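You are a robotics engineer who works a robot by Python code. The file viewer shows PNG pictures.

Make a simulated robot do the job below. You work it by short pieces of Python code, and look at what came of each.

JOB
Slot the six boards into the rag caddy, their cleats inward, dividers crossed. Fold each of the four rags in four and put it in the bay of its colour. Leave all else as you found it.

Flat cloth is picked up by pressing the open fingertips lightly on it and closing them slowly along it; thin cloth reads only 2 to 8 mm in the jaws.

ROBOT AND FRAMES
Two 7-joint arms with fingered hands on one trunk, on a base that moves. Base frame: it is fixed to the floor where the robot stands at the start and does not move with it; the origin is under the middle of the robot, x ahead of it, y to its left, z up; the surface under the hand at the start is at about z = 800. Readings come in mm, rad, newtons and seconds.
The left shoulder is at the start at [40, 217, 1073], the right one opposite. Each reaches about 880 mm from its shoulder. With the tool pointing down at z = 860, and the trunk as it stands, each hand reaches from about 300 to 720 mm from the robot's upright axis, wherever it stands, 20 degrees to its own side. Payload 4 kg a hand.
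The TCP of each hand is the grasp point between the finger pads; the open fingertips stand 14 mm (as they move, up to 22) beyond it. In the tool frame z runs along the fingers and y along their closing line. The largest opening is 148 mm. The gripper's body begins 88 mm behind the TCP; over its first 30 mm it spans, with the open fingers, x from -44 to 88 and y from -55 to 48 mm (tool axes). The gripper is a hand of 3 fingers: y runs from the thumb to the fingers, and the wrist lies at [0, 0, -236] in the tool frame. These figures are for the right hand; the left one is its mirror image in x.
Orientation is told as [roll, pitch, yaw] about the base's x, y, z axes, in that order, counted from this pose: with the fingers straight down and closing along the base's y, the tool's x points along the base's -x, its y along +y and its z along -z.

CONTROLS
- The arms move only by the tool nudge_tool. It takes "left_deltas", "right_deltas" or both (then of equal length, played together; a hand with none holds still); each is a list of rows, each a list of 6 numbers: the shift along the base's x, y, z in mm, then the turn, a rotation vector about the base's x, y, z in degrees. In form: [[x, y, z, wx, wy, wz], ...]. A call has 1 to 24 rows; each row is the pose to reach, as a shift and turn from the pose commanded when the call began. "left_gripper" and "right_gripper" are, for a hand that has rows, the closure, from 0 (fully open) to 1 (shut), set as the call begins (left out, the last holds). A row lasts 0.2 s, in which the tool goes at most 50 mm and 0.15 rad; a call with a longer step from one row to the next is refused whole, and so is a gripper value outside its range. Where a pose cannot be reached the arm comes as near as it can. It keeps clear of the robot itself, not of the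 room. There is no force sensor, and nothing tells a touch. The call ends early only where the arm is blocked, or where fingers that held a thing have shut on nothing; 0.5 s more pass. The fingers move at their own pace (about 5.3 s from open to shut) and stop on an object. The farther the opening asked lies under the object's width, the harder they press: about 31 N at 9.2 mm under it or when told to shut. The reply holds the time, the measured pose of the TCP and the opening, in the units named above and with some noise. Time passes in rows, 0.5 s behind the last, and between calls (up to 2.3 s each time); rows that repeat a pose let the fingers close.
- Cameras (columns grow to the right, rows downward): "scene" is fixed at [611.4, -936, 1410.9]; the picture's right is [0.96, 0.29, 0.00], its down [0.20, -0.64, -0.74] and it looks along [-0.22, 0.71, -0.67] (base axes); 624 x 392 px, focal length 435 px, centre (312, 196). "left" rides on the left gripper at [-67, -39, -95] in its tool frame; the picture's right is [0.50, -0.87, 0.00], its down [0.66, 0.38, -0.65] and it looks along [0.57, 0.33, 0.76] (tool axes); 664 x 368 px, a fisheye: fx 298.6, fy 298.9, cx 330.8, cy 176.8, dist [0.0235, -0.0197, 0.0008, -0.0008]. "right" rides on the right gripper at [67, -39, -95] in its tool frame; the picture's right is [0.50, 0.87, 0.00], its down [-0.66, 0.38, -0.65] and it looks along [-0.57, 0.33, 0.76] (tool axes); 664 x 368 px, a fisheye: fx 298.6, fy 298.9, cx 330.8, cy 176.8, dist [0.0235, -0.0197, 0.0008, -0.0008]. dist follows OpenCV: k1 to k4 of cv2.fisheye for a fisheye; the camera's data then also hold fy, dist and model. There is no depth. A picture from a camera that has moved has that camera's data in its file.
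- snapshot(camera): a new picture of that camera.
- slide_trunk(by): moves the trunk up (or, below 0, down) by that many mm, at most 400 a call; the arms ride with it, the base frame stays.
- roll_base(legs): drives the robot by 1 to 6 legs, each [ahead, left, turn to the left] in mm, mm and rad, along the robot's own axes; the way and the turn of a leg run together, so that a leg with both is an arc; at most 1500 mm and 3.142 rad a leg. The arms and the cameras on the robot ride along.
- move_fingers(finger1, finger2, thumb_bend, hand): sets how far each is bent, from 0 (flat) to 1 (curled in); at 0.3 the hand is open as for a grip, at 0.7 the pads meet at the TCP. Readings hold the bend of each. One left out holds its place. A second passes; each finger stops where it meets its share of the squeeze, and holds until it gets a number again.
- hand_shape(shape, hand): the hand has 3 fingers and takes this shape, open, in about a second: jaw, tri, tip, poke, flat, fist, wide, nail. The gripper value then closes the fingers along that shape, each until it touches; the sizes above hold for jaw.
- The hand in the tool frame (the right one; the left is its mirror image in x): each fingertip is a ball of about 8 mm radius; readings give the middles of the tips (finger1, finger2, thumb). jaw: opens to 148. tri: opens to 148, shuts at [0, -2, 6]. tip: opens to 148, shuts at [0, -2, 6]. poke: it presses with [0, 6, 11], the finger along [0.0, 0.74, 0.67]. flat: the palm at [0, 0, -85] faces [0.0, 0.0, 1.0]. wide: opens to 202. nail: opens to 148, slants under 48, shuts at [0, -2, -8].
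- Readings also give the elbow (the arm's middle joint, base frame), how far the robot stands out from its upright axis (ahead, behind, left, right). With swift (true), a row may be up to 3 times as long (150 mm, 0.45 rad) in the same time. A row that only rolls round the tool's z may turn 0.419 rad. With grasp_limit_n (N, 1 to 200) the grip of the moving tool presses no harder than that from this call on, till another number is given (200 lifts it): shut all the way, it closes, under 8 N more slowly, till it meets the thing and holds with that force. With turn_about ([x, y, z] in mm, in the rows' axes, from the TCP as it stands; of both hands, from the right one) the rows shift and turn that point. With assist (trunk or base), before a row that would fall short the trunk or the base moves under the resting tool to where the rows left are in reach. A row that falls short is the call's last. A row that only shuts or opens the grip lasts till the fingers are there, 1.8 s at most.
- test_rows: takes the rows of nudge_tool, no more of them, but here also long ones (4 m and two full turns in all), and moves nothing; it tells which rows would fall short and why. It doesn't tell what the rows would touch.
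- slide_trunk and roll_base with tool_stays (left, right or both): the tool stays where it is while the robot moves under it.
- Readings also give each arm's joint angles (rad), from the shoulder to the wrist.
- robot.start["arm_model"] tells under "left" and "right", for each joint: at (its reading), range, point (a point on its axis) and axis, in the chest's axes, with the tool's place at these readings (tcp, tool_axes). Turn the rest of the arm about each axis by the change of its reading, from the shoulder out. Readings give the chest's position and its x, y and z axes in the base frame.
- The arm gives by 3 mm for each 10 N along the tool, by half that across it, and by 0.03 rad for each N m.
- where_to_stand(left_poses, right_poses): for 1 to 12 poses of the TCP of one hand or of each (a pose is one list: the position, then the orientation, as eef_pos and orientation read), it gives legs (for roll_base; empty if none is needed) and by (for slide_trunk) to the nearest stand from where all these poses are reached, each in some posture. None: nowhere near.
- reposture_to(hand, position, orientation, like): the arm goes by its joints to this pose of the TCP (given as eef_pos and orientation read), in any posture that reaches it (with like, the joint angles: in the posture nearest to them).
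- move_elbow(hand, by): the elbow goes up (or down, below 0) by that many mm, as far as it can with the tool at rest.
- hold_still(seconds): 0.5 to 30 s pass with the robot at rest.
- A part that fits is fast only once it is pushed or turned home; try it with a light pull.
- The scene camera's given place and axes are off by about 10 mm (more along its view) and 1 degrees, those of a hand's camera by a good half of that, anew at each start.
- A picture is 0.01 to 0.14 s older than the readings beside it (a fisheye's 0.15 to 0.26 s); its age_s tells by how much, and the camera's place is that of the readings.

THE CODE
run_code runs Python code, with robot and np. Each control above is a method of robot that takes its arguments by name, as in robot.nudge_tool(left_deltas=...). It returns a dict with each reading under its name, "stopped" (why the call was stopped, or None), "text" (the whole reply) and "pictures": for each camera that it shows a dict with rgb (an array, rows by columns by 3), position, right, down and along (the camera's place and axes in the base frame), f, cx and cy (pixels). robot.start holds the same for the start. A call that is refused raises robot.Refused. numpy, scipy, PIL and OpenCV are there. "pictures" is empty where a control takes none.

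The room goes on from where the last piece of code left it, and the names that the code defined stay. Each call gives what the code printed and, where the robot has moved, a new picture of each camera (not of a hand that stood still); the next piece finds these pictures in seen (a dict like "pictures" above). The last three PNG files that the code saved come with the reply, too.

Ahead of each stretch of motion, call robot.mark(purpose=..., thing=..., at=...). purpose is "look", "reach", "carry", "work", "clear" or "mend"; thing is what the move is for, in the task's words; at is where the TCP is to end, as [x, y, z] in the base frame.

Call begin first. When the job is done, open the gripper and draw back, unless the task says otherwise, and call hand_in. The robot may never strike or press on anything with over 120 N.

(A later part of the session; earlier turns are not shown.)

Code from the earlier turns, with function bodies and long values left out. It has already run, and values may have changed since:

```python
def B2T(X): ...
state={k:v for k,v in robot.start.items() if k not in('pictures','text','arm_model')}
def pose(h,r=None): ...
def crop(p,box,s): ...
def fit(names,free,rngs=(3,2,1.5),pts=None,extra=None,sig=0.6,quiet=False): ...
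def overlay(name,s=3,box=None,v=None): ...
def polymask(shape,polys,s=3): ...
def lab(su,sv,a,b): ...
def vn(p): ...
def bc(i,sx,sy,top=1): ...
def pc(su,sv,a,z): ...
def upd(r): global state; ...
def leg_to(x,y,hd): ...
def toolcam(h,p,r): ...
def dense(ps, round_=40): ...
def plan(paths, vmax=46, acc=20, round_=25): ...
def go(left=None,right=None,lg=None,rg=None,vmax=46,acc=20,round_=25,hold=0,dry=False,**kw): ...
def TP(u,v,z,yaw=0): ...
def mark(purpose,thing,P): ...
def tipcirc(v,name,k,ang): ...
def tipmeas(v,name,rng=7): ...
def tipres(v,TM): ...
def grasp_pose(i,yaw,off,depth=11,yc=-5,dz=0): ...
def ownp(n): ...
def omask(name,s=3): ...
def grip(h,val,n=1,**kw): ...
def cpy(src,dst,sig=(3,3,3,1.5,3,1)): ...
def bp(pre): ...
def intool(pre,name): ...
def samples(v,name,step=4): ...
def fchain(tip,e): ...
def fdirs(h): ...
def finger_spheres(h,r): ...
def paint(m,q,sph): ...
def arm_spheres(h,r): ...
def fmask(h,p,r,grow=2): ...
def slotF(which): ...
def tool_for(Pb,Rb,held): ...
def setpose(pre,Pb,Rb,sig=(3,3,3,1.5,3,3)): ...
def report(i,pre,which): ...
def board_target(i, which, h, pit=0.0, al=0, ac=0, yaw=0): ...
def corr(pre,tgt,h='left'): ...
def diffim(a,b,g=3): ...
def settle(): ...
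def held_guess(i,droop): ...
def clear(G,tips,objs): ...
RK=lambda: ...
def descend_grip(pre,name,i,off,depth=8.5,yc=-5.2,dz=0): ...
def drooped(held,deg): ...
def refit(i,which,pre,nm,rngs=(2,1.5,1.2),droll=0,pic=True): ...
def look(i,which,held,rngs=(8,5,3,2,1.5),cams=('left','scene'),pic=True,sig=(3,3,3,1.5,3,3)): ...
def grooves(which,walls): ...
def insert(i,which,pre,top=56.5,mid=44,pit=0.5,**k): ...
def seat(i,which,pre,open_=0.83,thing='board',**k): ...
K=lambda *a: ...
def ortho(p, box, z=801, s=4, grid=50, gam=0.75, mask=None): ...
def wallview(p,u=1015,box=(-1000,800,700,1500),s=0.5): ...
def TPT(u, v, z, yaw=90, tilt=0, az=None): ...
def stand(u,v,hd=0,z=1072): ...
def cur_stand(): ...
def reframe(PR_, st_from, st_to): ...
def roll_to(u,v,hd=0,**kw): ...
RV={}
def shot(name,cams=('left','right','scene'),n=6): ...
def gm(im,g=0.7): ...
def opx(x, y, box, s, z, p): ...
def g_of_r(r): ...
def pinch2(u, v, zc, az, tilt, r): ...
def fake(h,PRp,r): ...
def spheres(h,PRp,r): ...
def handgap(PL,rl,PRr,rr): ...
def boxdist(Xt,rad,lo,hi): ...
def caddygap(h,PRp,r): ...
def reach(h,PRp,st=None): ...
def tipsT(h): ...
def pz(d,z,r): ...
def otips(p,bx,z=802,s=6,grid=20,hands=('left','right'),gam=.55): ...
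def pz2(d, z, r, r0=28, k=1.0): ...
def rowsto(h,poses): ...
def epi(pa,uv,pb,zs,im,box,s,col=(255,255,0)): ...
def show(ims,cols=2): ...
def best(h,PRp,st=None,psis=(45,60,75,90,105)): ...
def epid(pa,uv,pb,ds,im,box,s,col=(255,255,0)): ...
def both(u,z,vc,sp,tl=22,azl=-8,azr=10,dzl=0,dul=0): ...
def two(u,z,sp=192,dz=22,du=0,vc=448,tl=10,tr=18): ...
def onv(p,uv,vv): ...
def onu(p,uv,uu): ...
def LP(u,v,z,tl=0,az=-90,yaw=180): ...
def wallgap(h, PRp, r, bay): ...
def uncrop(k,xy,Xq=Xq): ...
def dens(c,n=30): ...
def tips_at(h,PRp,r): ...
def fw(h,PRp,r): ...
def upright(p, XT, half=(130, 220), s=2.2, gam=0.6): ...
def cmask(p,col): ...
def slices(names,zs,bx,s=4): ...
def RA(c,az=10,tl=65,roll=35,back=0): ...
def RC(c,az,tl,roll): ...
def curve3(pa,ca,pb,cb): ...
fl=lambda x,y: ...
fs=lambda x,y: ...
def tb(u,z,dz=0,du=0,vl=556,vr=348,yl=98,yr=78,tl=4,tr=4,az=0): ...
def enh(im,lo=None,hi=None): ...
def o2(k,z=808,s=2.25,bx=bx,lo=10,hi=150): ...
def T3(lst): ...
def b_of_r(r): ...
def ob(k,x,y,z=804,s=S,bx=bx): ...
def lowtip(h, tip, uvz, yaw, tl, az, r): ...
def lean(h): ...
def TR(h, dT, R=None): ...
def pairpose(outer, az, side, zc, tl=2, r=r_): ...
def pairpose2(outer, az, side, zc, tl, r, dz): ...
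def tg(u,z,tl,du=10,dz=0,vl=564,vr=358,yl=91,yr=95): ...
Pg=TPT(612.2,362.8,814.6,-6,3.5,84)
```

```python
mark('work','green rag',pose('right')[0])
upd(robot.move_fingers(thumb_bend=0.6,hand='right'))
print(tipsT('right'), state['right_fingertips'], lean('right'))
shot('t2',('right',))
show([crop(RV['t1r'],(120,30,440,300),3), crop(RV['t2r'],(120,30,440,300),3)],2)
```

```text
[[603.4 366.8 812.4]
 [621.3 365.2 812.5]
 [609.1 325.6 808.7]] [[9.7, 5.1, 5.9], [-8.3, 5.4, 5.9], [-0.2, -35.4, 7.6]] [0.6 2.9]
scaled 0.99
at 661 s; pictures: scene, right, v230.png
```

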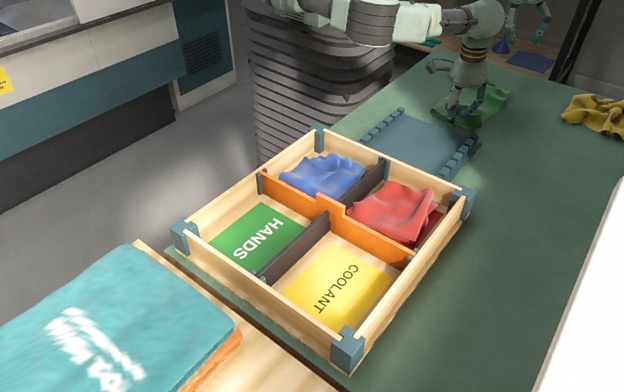

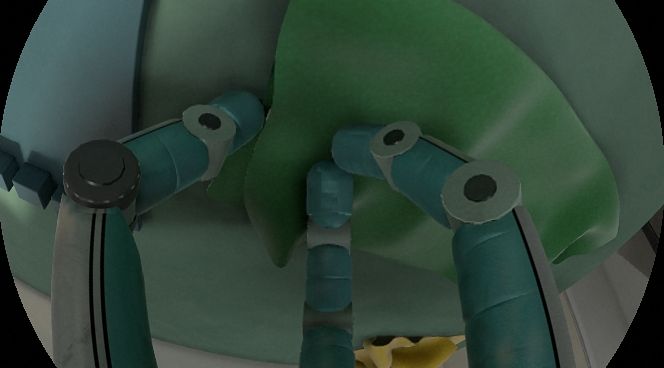

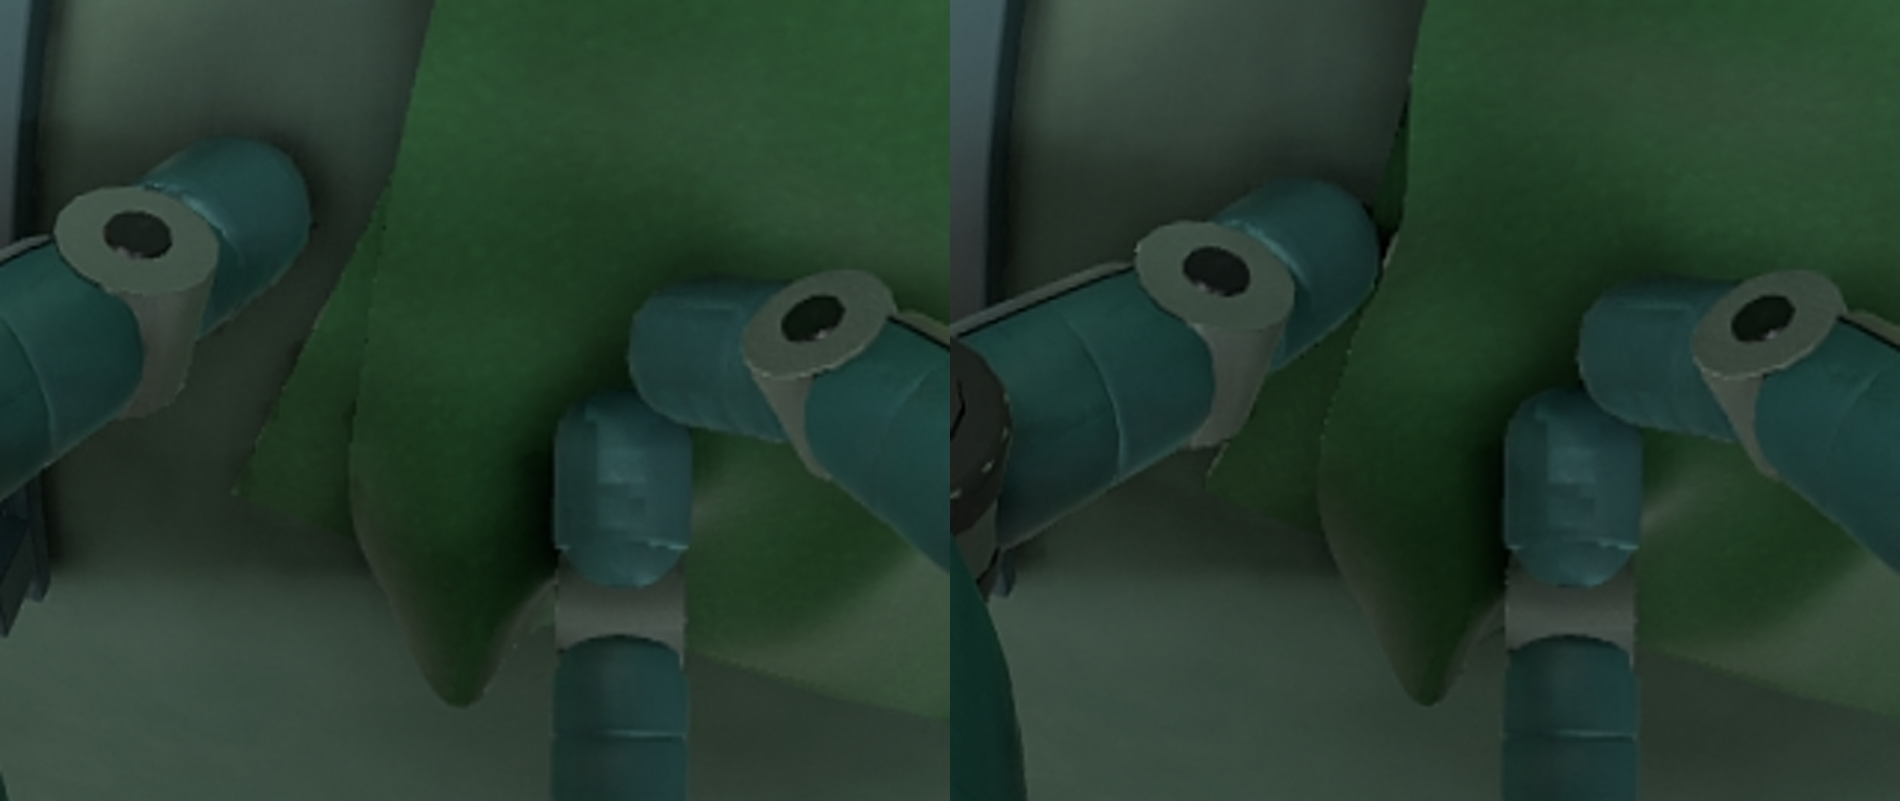

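```python
upd(robot.move_fingers(thumb_bend=0.64,hand='right'))
print(tipsT('right'), state['right_fingertips'], lean('right'))
shot('t3',('right',))
show([enh(crop(RV['t2r'],(120,30,440,300),2.9),10,120), enh(crop(RV['t3r'],(120,30,440,300),2.9),10,120)],2)
```

```text
[[604.9 369.1 810. ]
 [621.5 367.1 810.5]
 [611.  348.4 808.6]] [[8.4, 5.7, 6.3], [-8.3, 5.4, 5.9], [0.3, -14.4, 6.5]] [0.7 3.6]
at 662 s; pictures: scene, right, v231.png
```

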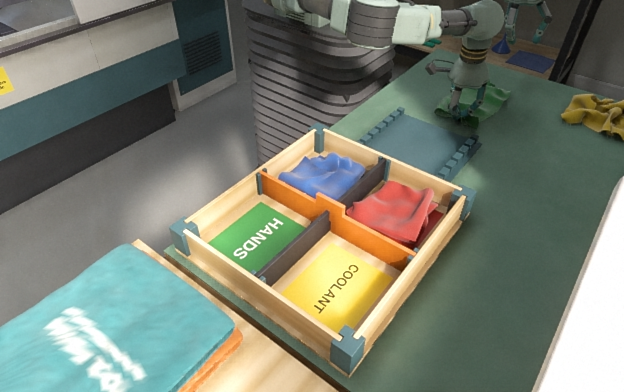

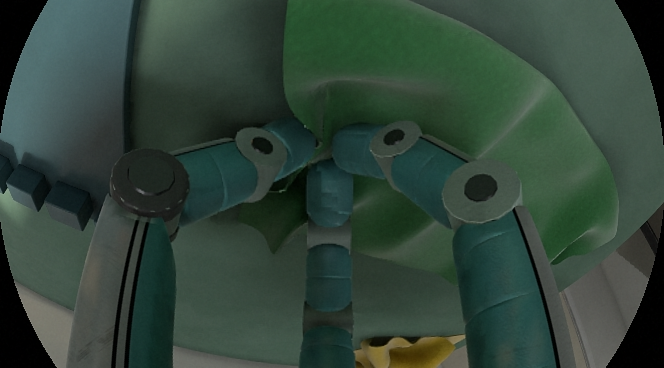

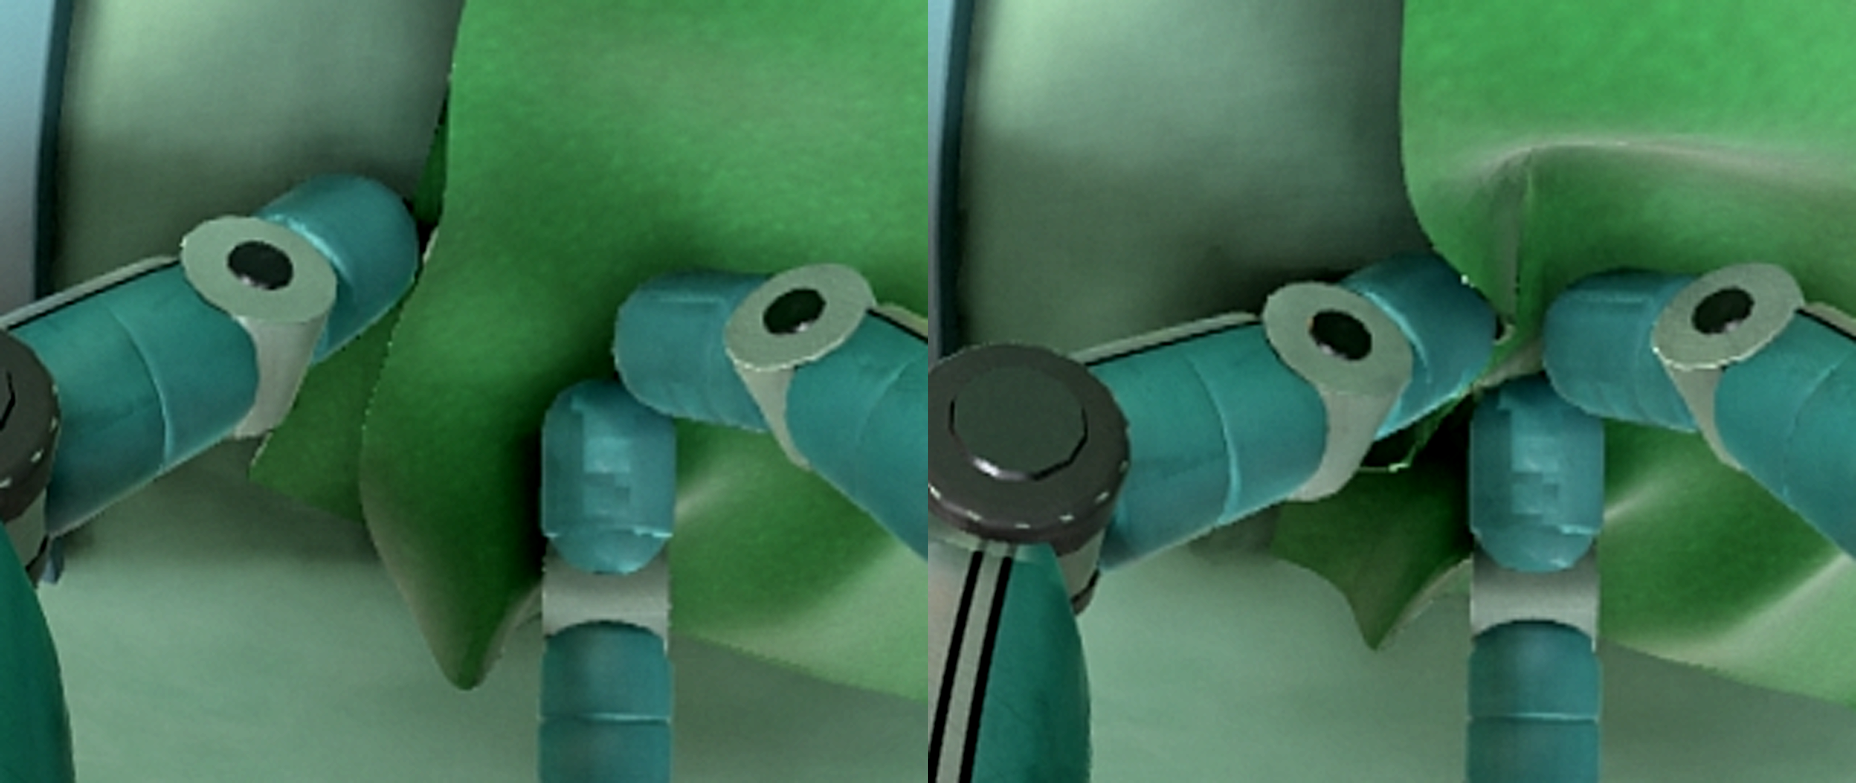

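```python
upd(robot.move_fingers(finger1=0.72,finger2=0.72,thumb_bend=0.72,hand='right'))
print(tipsT('right'), state['right_fingertips'], state['right_finger_gap'])
Pl=TPT(612.5,368,880,-6,0,84)
mark('carry','green rag',Pl[0])
go(right=[TPT(612.5,363,835,-6,2.5,84),Pl],vmax=22,acc=10,hold=1)
print(tipsT('right'), state['right_fingertips'], state['right_finger_gap'])
shot('t4')
show([enh(crop(RV['t4r'],(100,0,560,340),2),10,150), enh(crop(RV['t4l'],(180,30,440,300),2.6),10,180), crop(RV['t4s'],(400,40,560,160),5)],2)
```

```text
[[606.1 368.9 811.3]
 [618.9 366.6 812. ]
 [612.2 352.2 808.6]] [[7.1, 6.4, 5.6], [-5.8, 5.4, 4.9], [-0.6, -9.8, 7.3]] 3.4
right rows 6 T [612.5 369.3 878.1] err [ 0.5  1.2 -1.9] [0.08, 0.15, 0.13] gap 3.1 q [1.8, 0.37, -1.77, 1.58, -1.9, 1.75, 2.31]
[[606.  376.4 872.5]
 [618.1 374.3 872.4]
 [610.8 358.7 871.4]] [[7.1, 6.4, 5.6], [-5.1, 5.6, 5.7], [0.6, -10.7, 6.7]] 3.1
at 664 s; pictures: scene, right, v232.png
```

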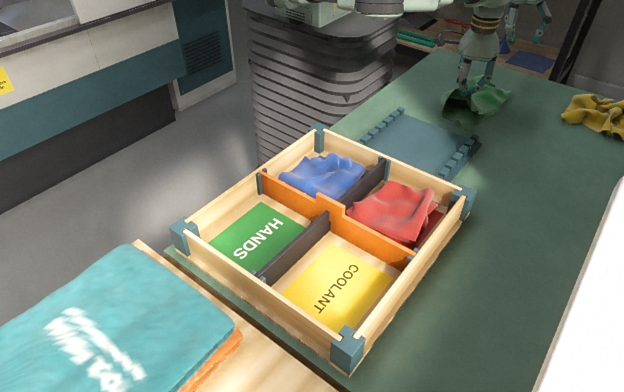

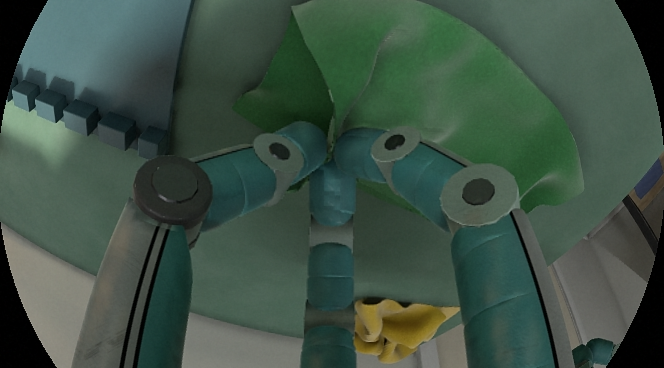

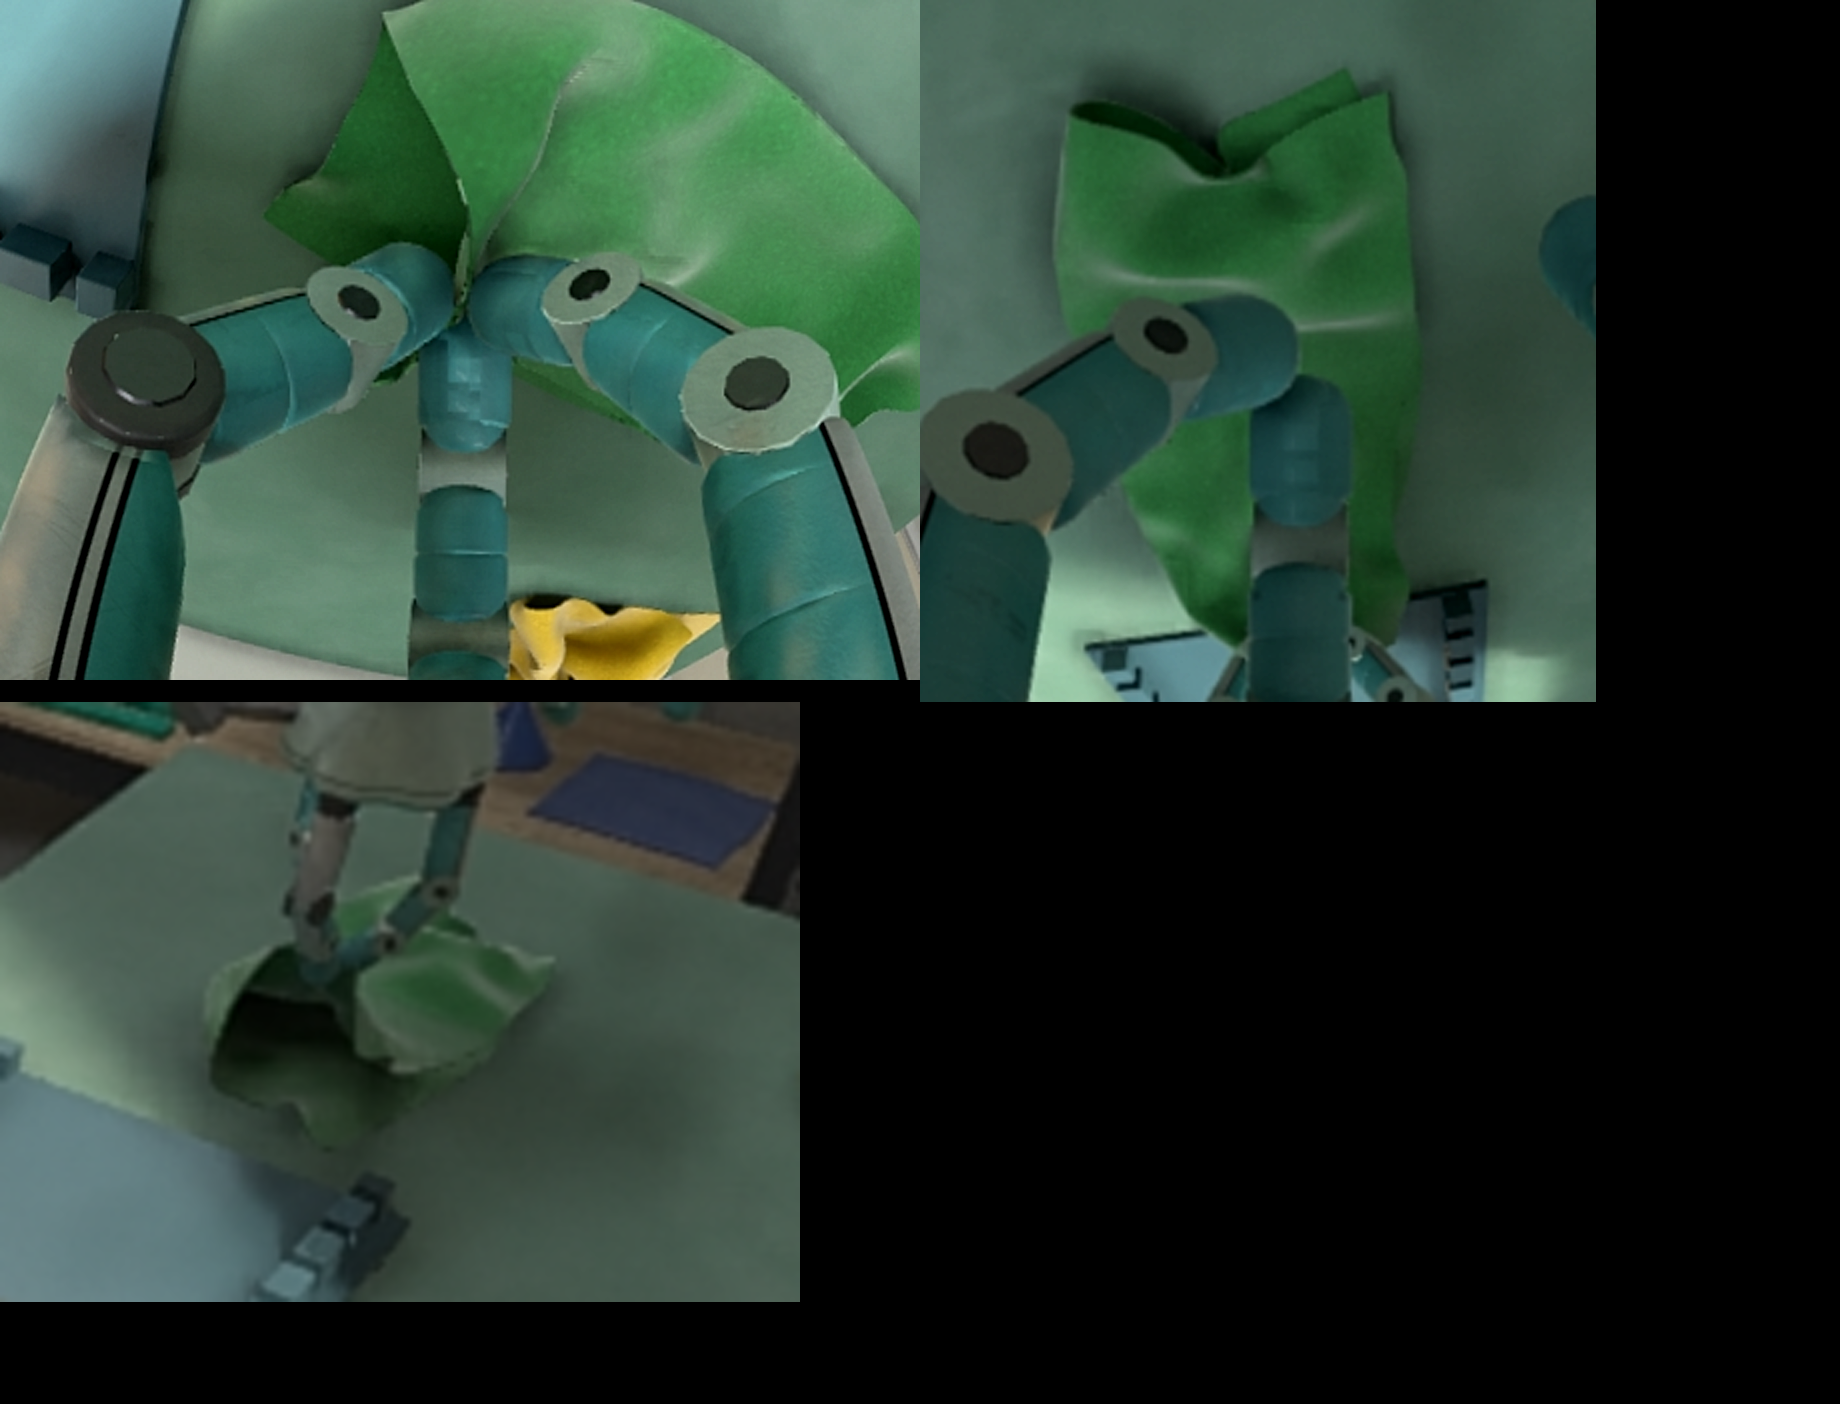

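```python
a=otips(RV['t4l'],(530,710,480,620),z=806,s=5,grid=20,hands=(),gam=.6)
b=otips(RV['t4r'],(530,710,300,440),z=802,s=5,grid=20,hands=(),gam=.6)
show([enh(a,20,200),enh(b,20,200)],2)
for k in ('t4l','t4r','s2l','s2r','s1l','s1r'):
    if k in RV: print(k,B2T(RV[k]['position']).round(0))
print([k for k in RV if k[0] in 'rs'])
```

```text
t4l [ 647.  658. 1042.]
t4r [551. 342. 960.]
s2l [ 647.  659. 1042.]
s2r [550. 332. 941.]
s1l [554. 592. 950.]
s1r [ 641.  236. 1049.]
['r0l', 'r0r', 'r0s', 'r1l', 'r1r', 'r1s', 'r2l', 'r2r', 'r2s', 'r3l', 'r3r', 'r3s', 'r4l', 'r4r', 'r4s', 'r5l', 'r5r', 'r5s', 'r6l', 'r7l', 'r8l', 'r9l', 'r9r', 'r9s', 's0l', 's0r', 's0s', 's1l', 's1r', 's1s', 's2l', 's2r', 's2s']
at 664 s; pictures: v233.png
```

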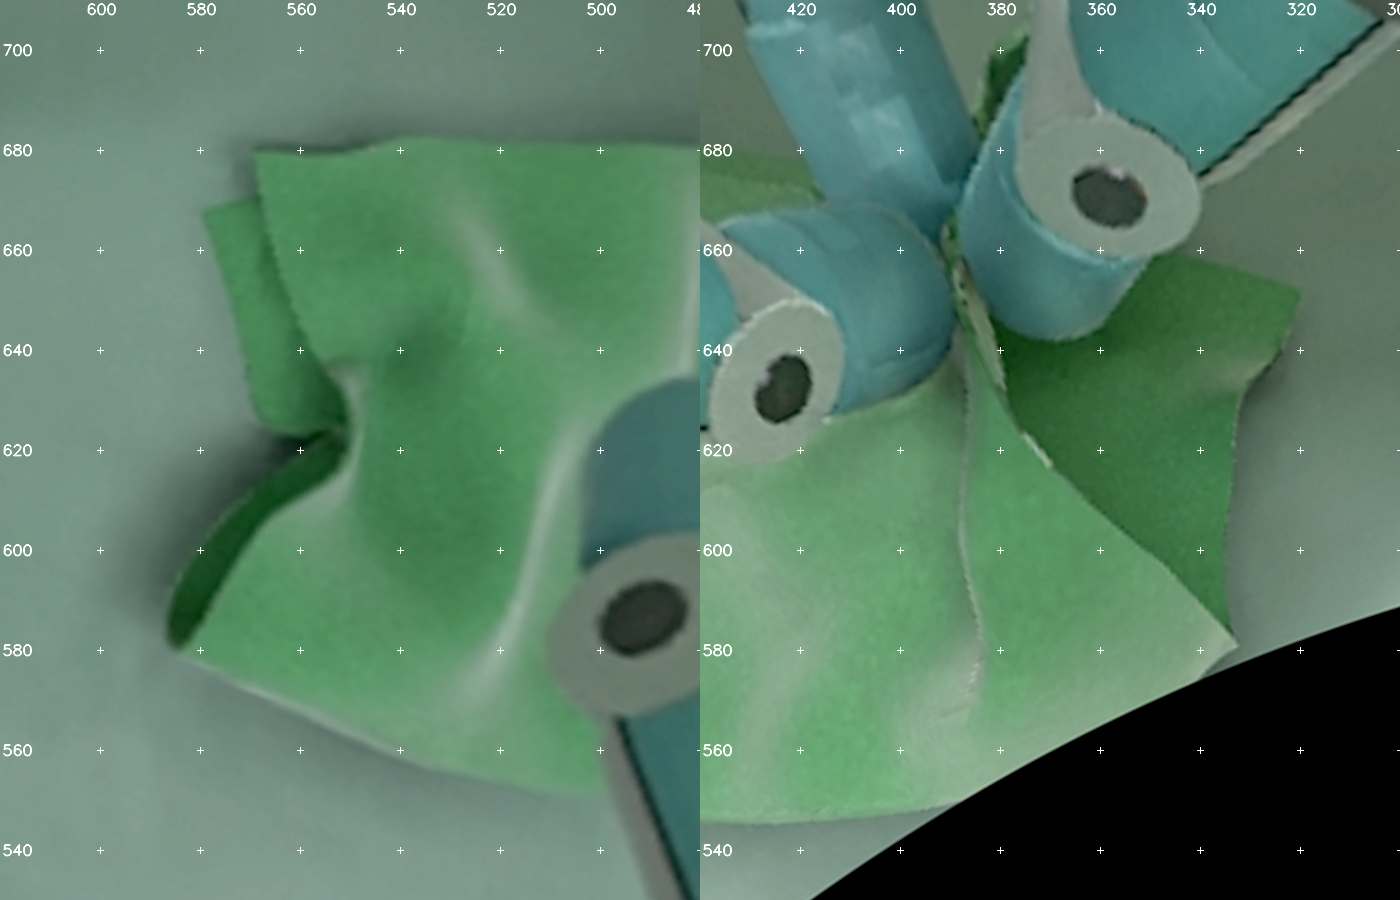

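```python
ims=[]
for k in ('r9l','s0l','s1l','s2l','t4l','s1r'):
    print(k,B2T(RV[k]['position']).round(0))
    ims.append(o2(k,z=806,s=3.6,bx=(530,710,470,630),lo=10,hi=170))
show(ims,3)
```

```text
r9l [553. 598. 955.]
s0l [554. 609. 910.]
s1l [554. 592. 950.]
s2l [ 647.  659. 1042.]
t4l [ 647.  658. 1042.]
s1r [ 641.  236. 1049.]
at 664 s; pictures: v234.png
```

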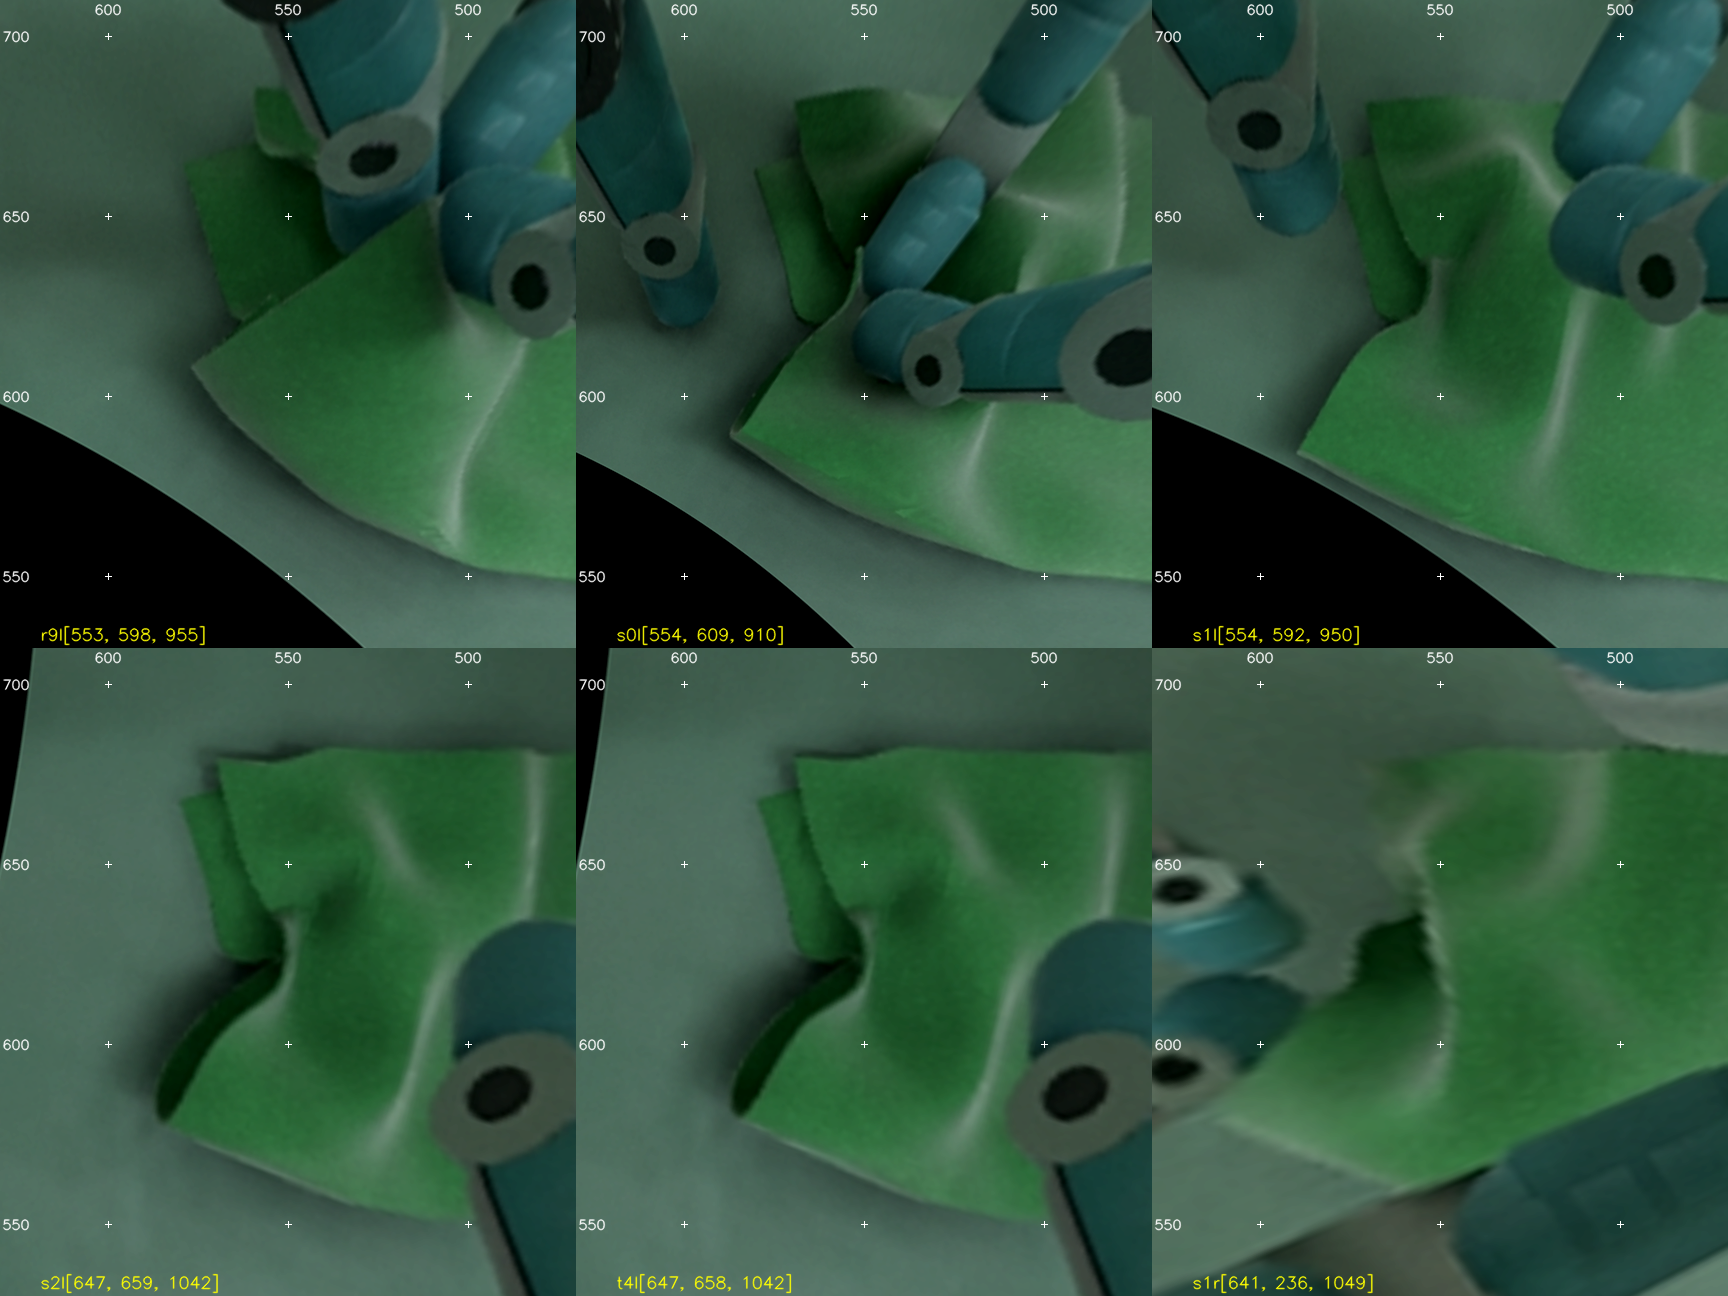

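```python
print(b_of_r(72), g_of_r(22), state['left_fingertips'])
PRa=TPT(608,346,824,-6,3,84); PRm=TPT(610,352,850,-6,2,84)
PLh=LP(615,521,872,2.5,-90); PLm=TPT(628,550,915,145,3,-40)
for a,b in ((PLh,PRa),(PLm,PRm),(LP(615,521,815,2.5,-90),TPT(560,250,980,20,0))):
    print(handgap(a,72,b,22))
go(left=[PLm,PLh],right=[PRm,PRa],dry=True)
print(state['left_joint angles'],state['right_joint angles'])
```

```text
0.35405405405405405 0.8108108108108107 [[-8.4, 5.3, 5.7], [7.5, 4.6, 6.0], [-0.5, -50.2, 6.1]]
91.99293288276014
91.06229357487067
178.52976112354332
11 rows; every row is in reach
left fingertips at the last pose, as now bent (base frame): [[756.0, 249.0, 866.0], [771.0, 243.0, 866.0], [785.0, 297.0, 864.0]]
right fingertips at the last pose, as now bent (base frame): [[691.0, 101.0, 819.0], [701.0, 93.0, 818.0], [689.0, 83.0, 818.0]]
[1.981, 0.471, -1.845, 1.576, -1.829, 1.726, 0.876] [1.796, 0.367, -1.772, 1.58, -1.901, 1.747, 2.313]
at 664 s; pictures: scene
```

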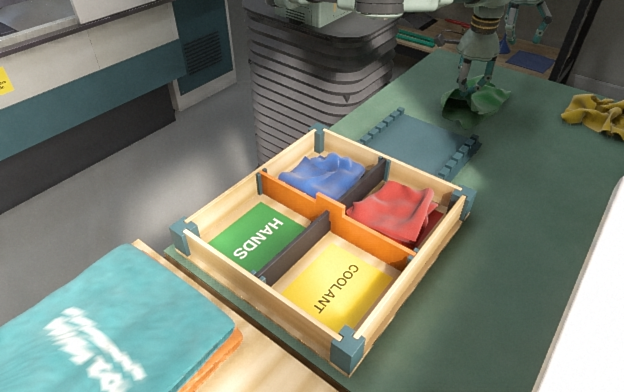

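```python
mark('mend','green rag',PRa[0])
go(left=[PLm,PLh],right=[PRm,PRa],vmax=30,acc=14,hold=1)
print(tipsT('right'),tipsT('left'))
shot('t5')
show([gm(RV['t5r']['rgb'],.6), gm(RV['t5l']['rgb'],.6), otips(RV['t5r'],(540,700,290,430),z=803,s=4.5,grid=20,hands=('right',)), otips(RV['t5l'],(540,700,480,620),z=806,s=4.5,grid=20,hands=('left',))],2)
```

```text
left rows 16 T [614.6 520.2 871.7] err [-0.6 -0.6 -0.3] [0.04, -0.14, -0.34] gap 40.8 q [1.77, 0.39, -1.75, 1.59, -1.9, 1.71, 2.22]
right rows 16 T [607.8 345.8 824.5] err [-0.3 -0.1  0.5] [-0.35, -0.01, 0.13] gap 3.1 q [1.69, 0.46, -1.77, 1.66, -1.96, 1.63, 2.37]
[[601.4 353.1 819.2]
 [613.5 351.1 819.1]
 [606.2 335.5 817.3]] [[606.2 514.7 866.2]
 [622.1 515.3 865.9]
 [614.4 570.1 863.5]]
at 668 s; pictures: scene, right, left, v235.png
```

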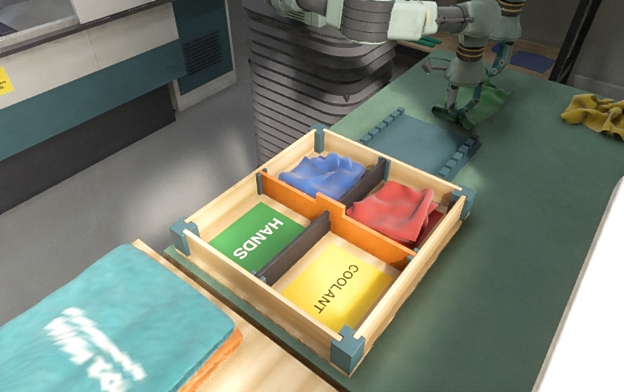

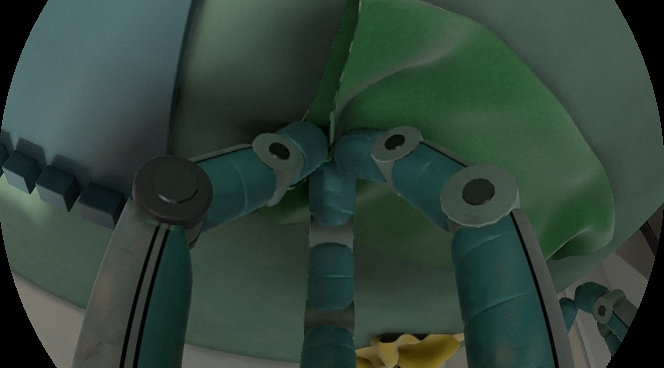

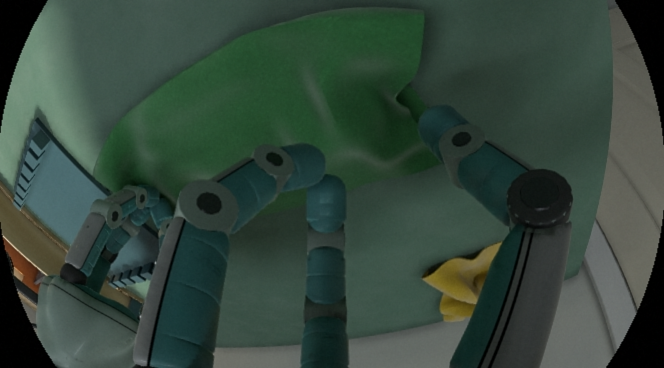

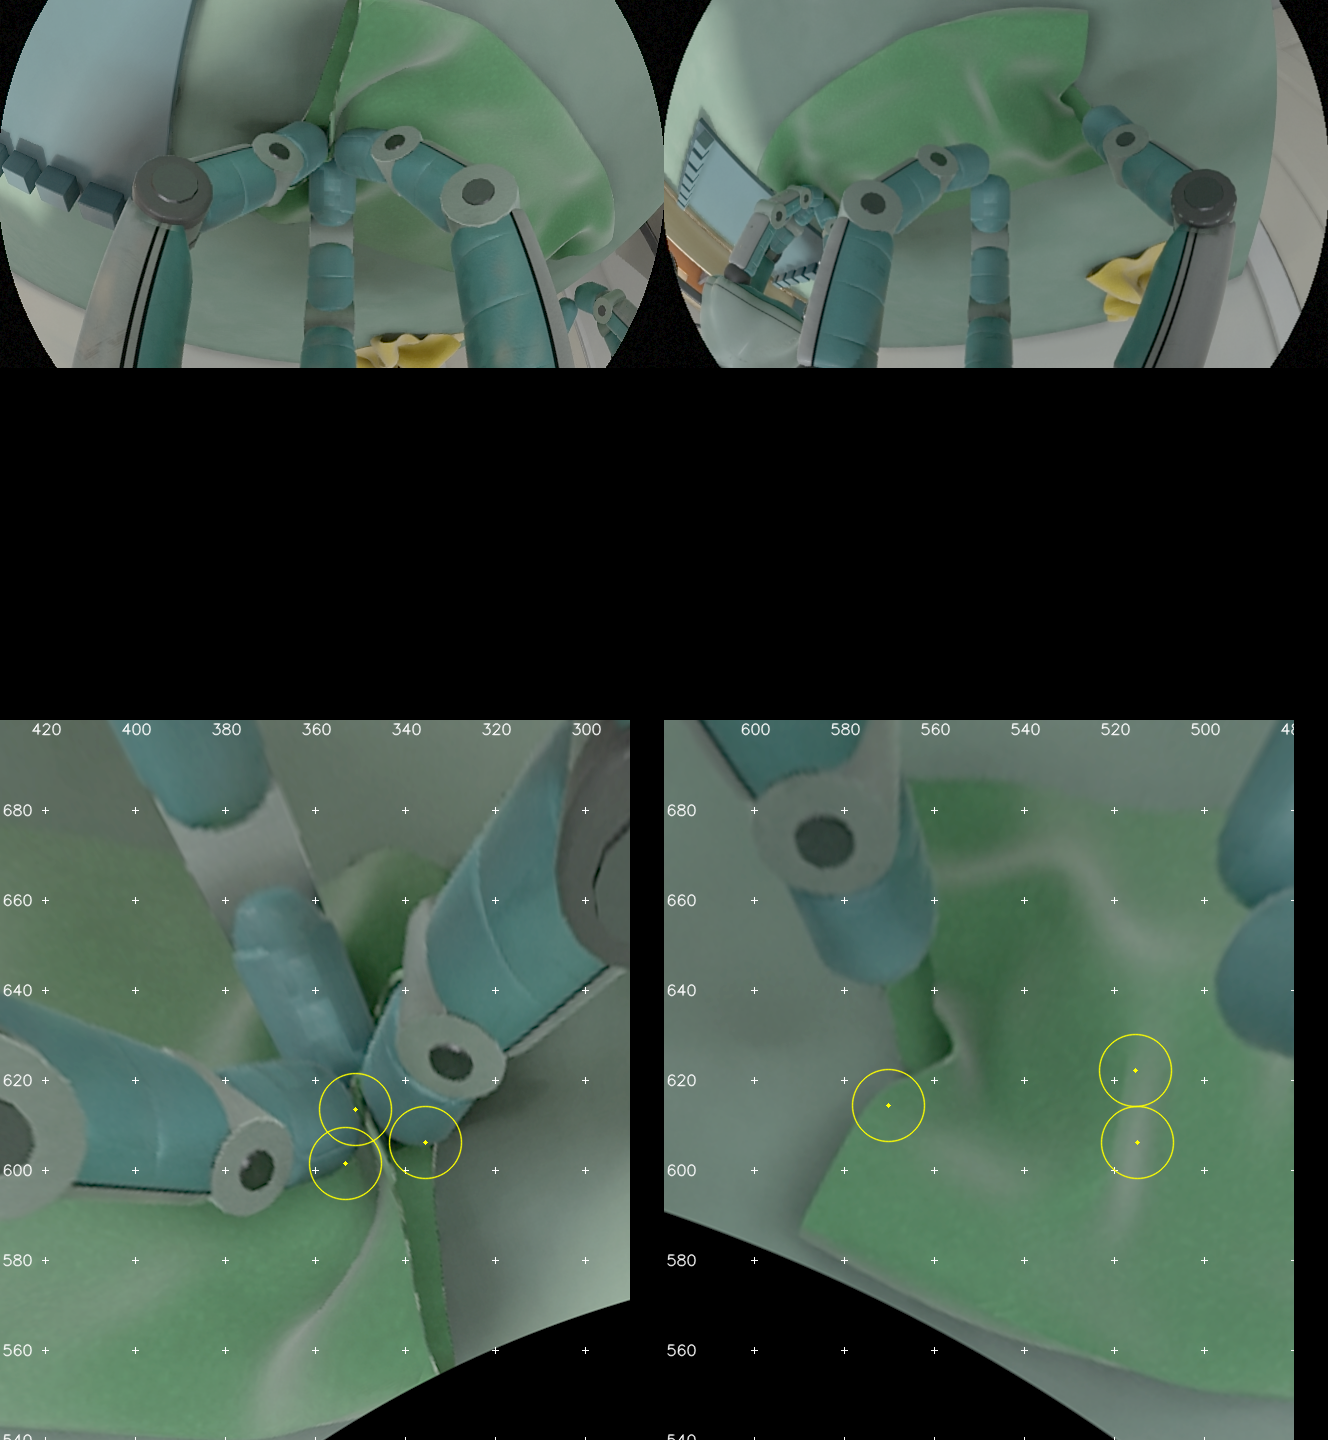

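```python
mark('reach','green rag',LP(615,521,815,2.5,-90)[0])
upd(robot.move_fingers(thumb_bend=0.355,hand='left'))
print(state['left_fingertips'])
PRi=TPT(570,235,975,10,0)
mark('clear','green rag',PRi[0])
grip('right',0.80)
go(left=[LP(615,521,866,2.5,-90),LP(615,521,858,2.5,-90),LP(615,521,845,2.5,-90)],right=[TPT(607,326,826,-6,0,84),TPT(600,305,875,-3,0),PRi],vmax=40,acc=16,round_=15,hold=1)
print(tipsT('left'), state['left_fingertips'])
shot('t6')
show([gm(RV['t6r']['rgb'],.6), gm(RV['t6l']['rgb'],.6), otips(RV['t6r'],(540,700,290,430),z=803,s=4.5,grid=20,hands=('right',)), otips(RV['t6l'],(540,700,480,620),z=806,s=4.5,grid=20,hands=('left',))],2)
```

```text
[[-8.4, 5.3, 5.7], [7.5, 4.6, 6.0], [0.0, -73.6, 5.6]]
gap 29.3 [[20.1, 12.5, 6.0], [-19.8, 10.7, 6.0], [-0.2, -22.7, 6.3]] [607.8 345.7 824.4]
left rows 8 T [615.7 520.9 845.1] err [ 0.6 -0.4  0.1] [0.09, -0.04, 0.06] gap 64.8 q [1.72, 0.39, -1.76, 1.59, -1.93, 1.67, 2.24]
right rows 8 T [569.7 235.6 974.7] err [-0.   0.7 -0.3] [0.39, -0.09, -0.34] gap 29.3 q [2.05, 0.71, -1.81, 1.78, -1.82, 1.91, 1.81]
[[607.3 515.3 839.6]
 [623.2 516.  839.3]
 [615.6 594.2 836.4]] [[-8.4, 5.3, 5.7], [7.5, 4.6, 6.0], [0.0, -73.6, 5.6]]
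at 672 s; pictures: scene, right, left, v236.png
```

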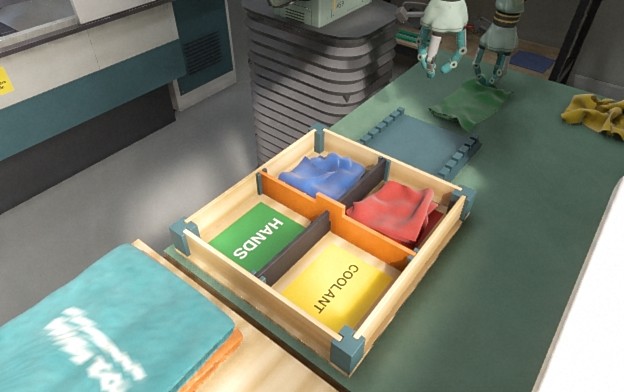

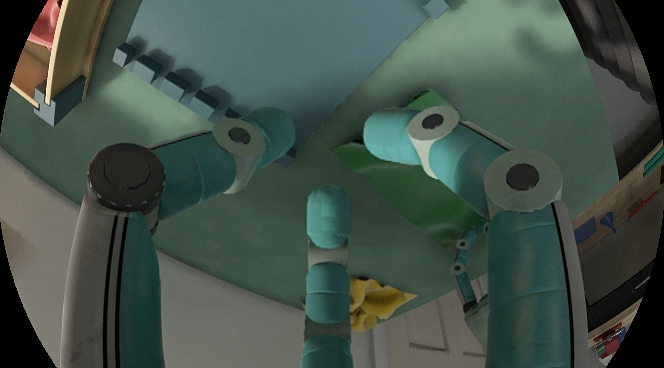

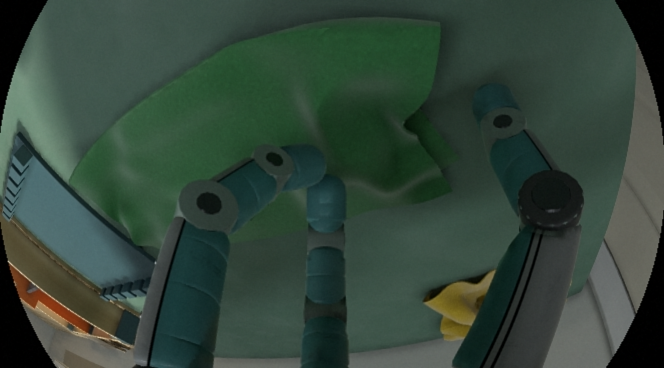

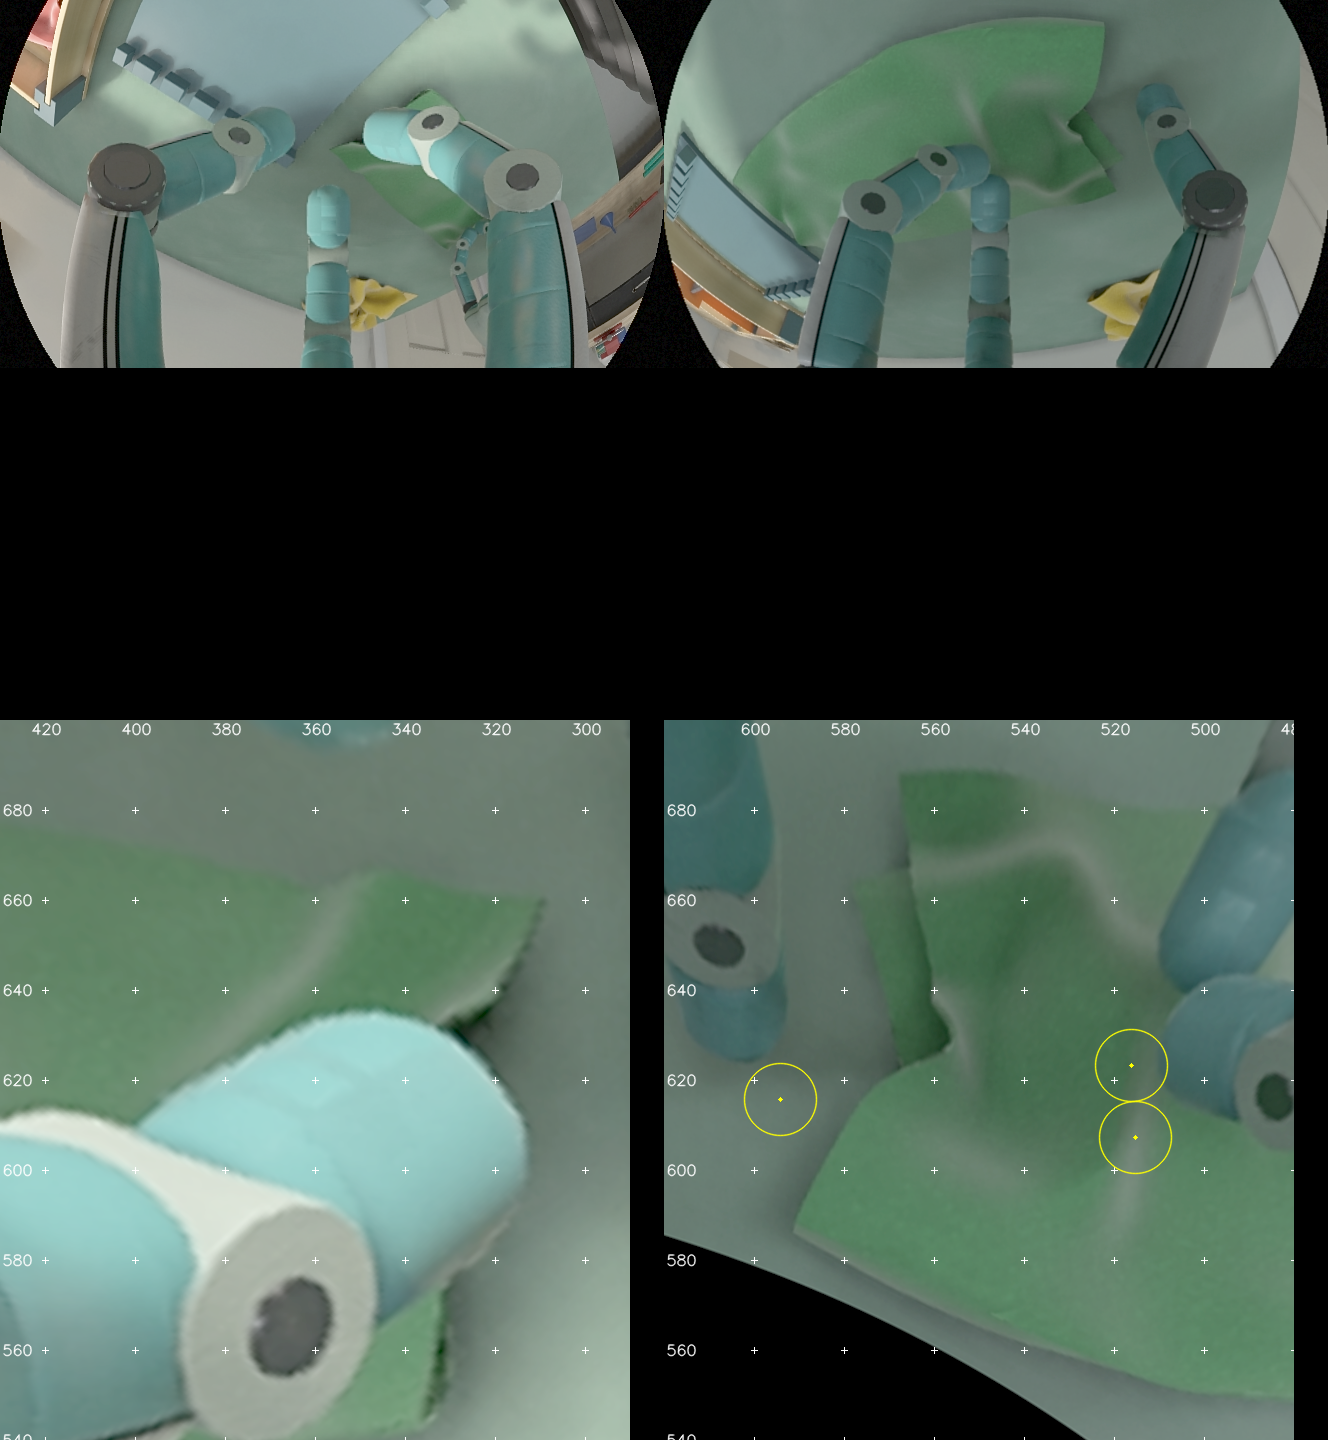

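```python
Pg=LP(614.5,520,814.4,2.3,-90)
mark('reach','green rag',Pg[0])
go(left=[Pg],vmax=20,acc=10,hold=1)
print(tipsT('left'), lean('left'))
shot('t7',('left',))
mark('work','green rag',pose('left')[0])
upd(robot.move_fingers(thumb_bend=0.53,hand='left'))
print(tipsT('left'), state['left_fingertips'], lean('left'))
shot('t8',('left',))
show([enh(crop(RV[k],(250,0,550,260),3),10,130) for k in ('t7l','t8l')],2)
```

```text
left rows 4 T [613.7 519.3 817.2] err [-1.  -0.3  2.8] [-0.14, -0.07, 0.06] gap 64.6 q [1.67, 0.39, -1.77, 1.6, -1.96, 1.63, 2.27]
[[605.3 513.8 811.7]
 [621.2 514.5 811.4]
 [613.6 592.6 808.5]] [ 0.1 -2.4]
[[605.7 515.4 811.2]
 [621.5 514.7 810.8]
 [613.6 558.5 809. ]] [[-8.3, 3.9, 5.6], [7.5, 4.6, 6.0], [-0.4, -39.2, 6.0]] [ 0.  -2.4]
at 675 s; pictures: scene, left, v237.png
```

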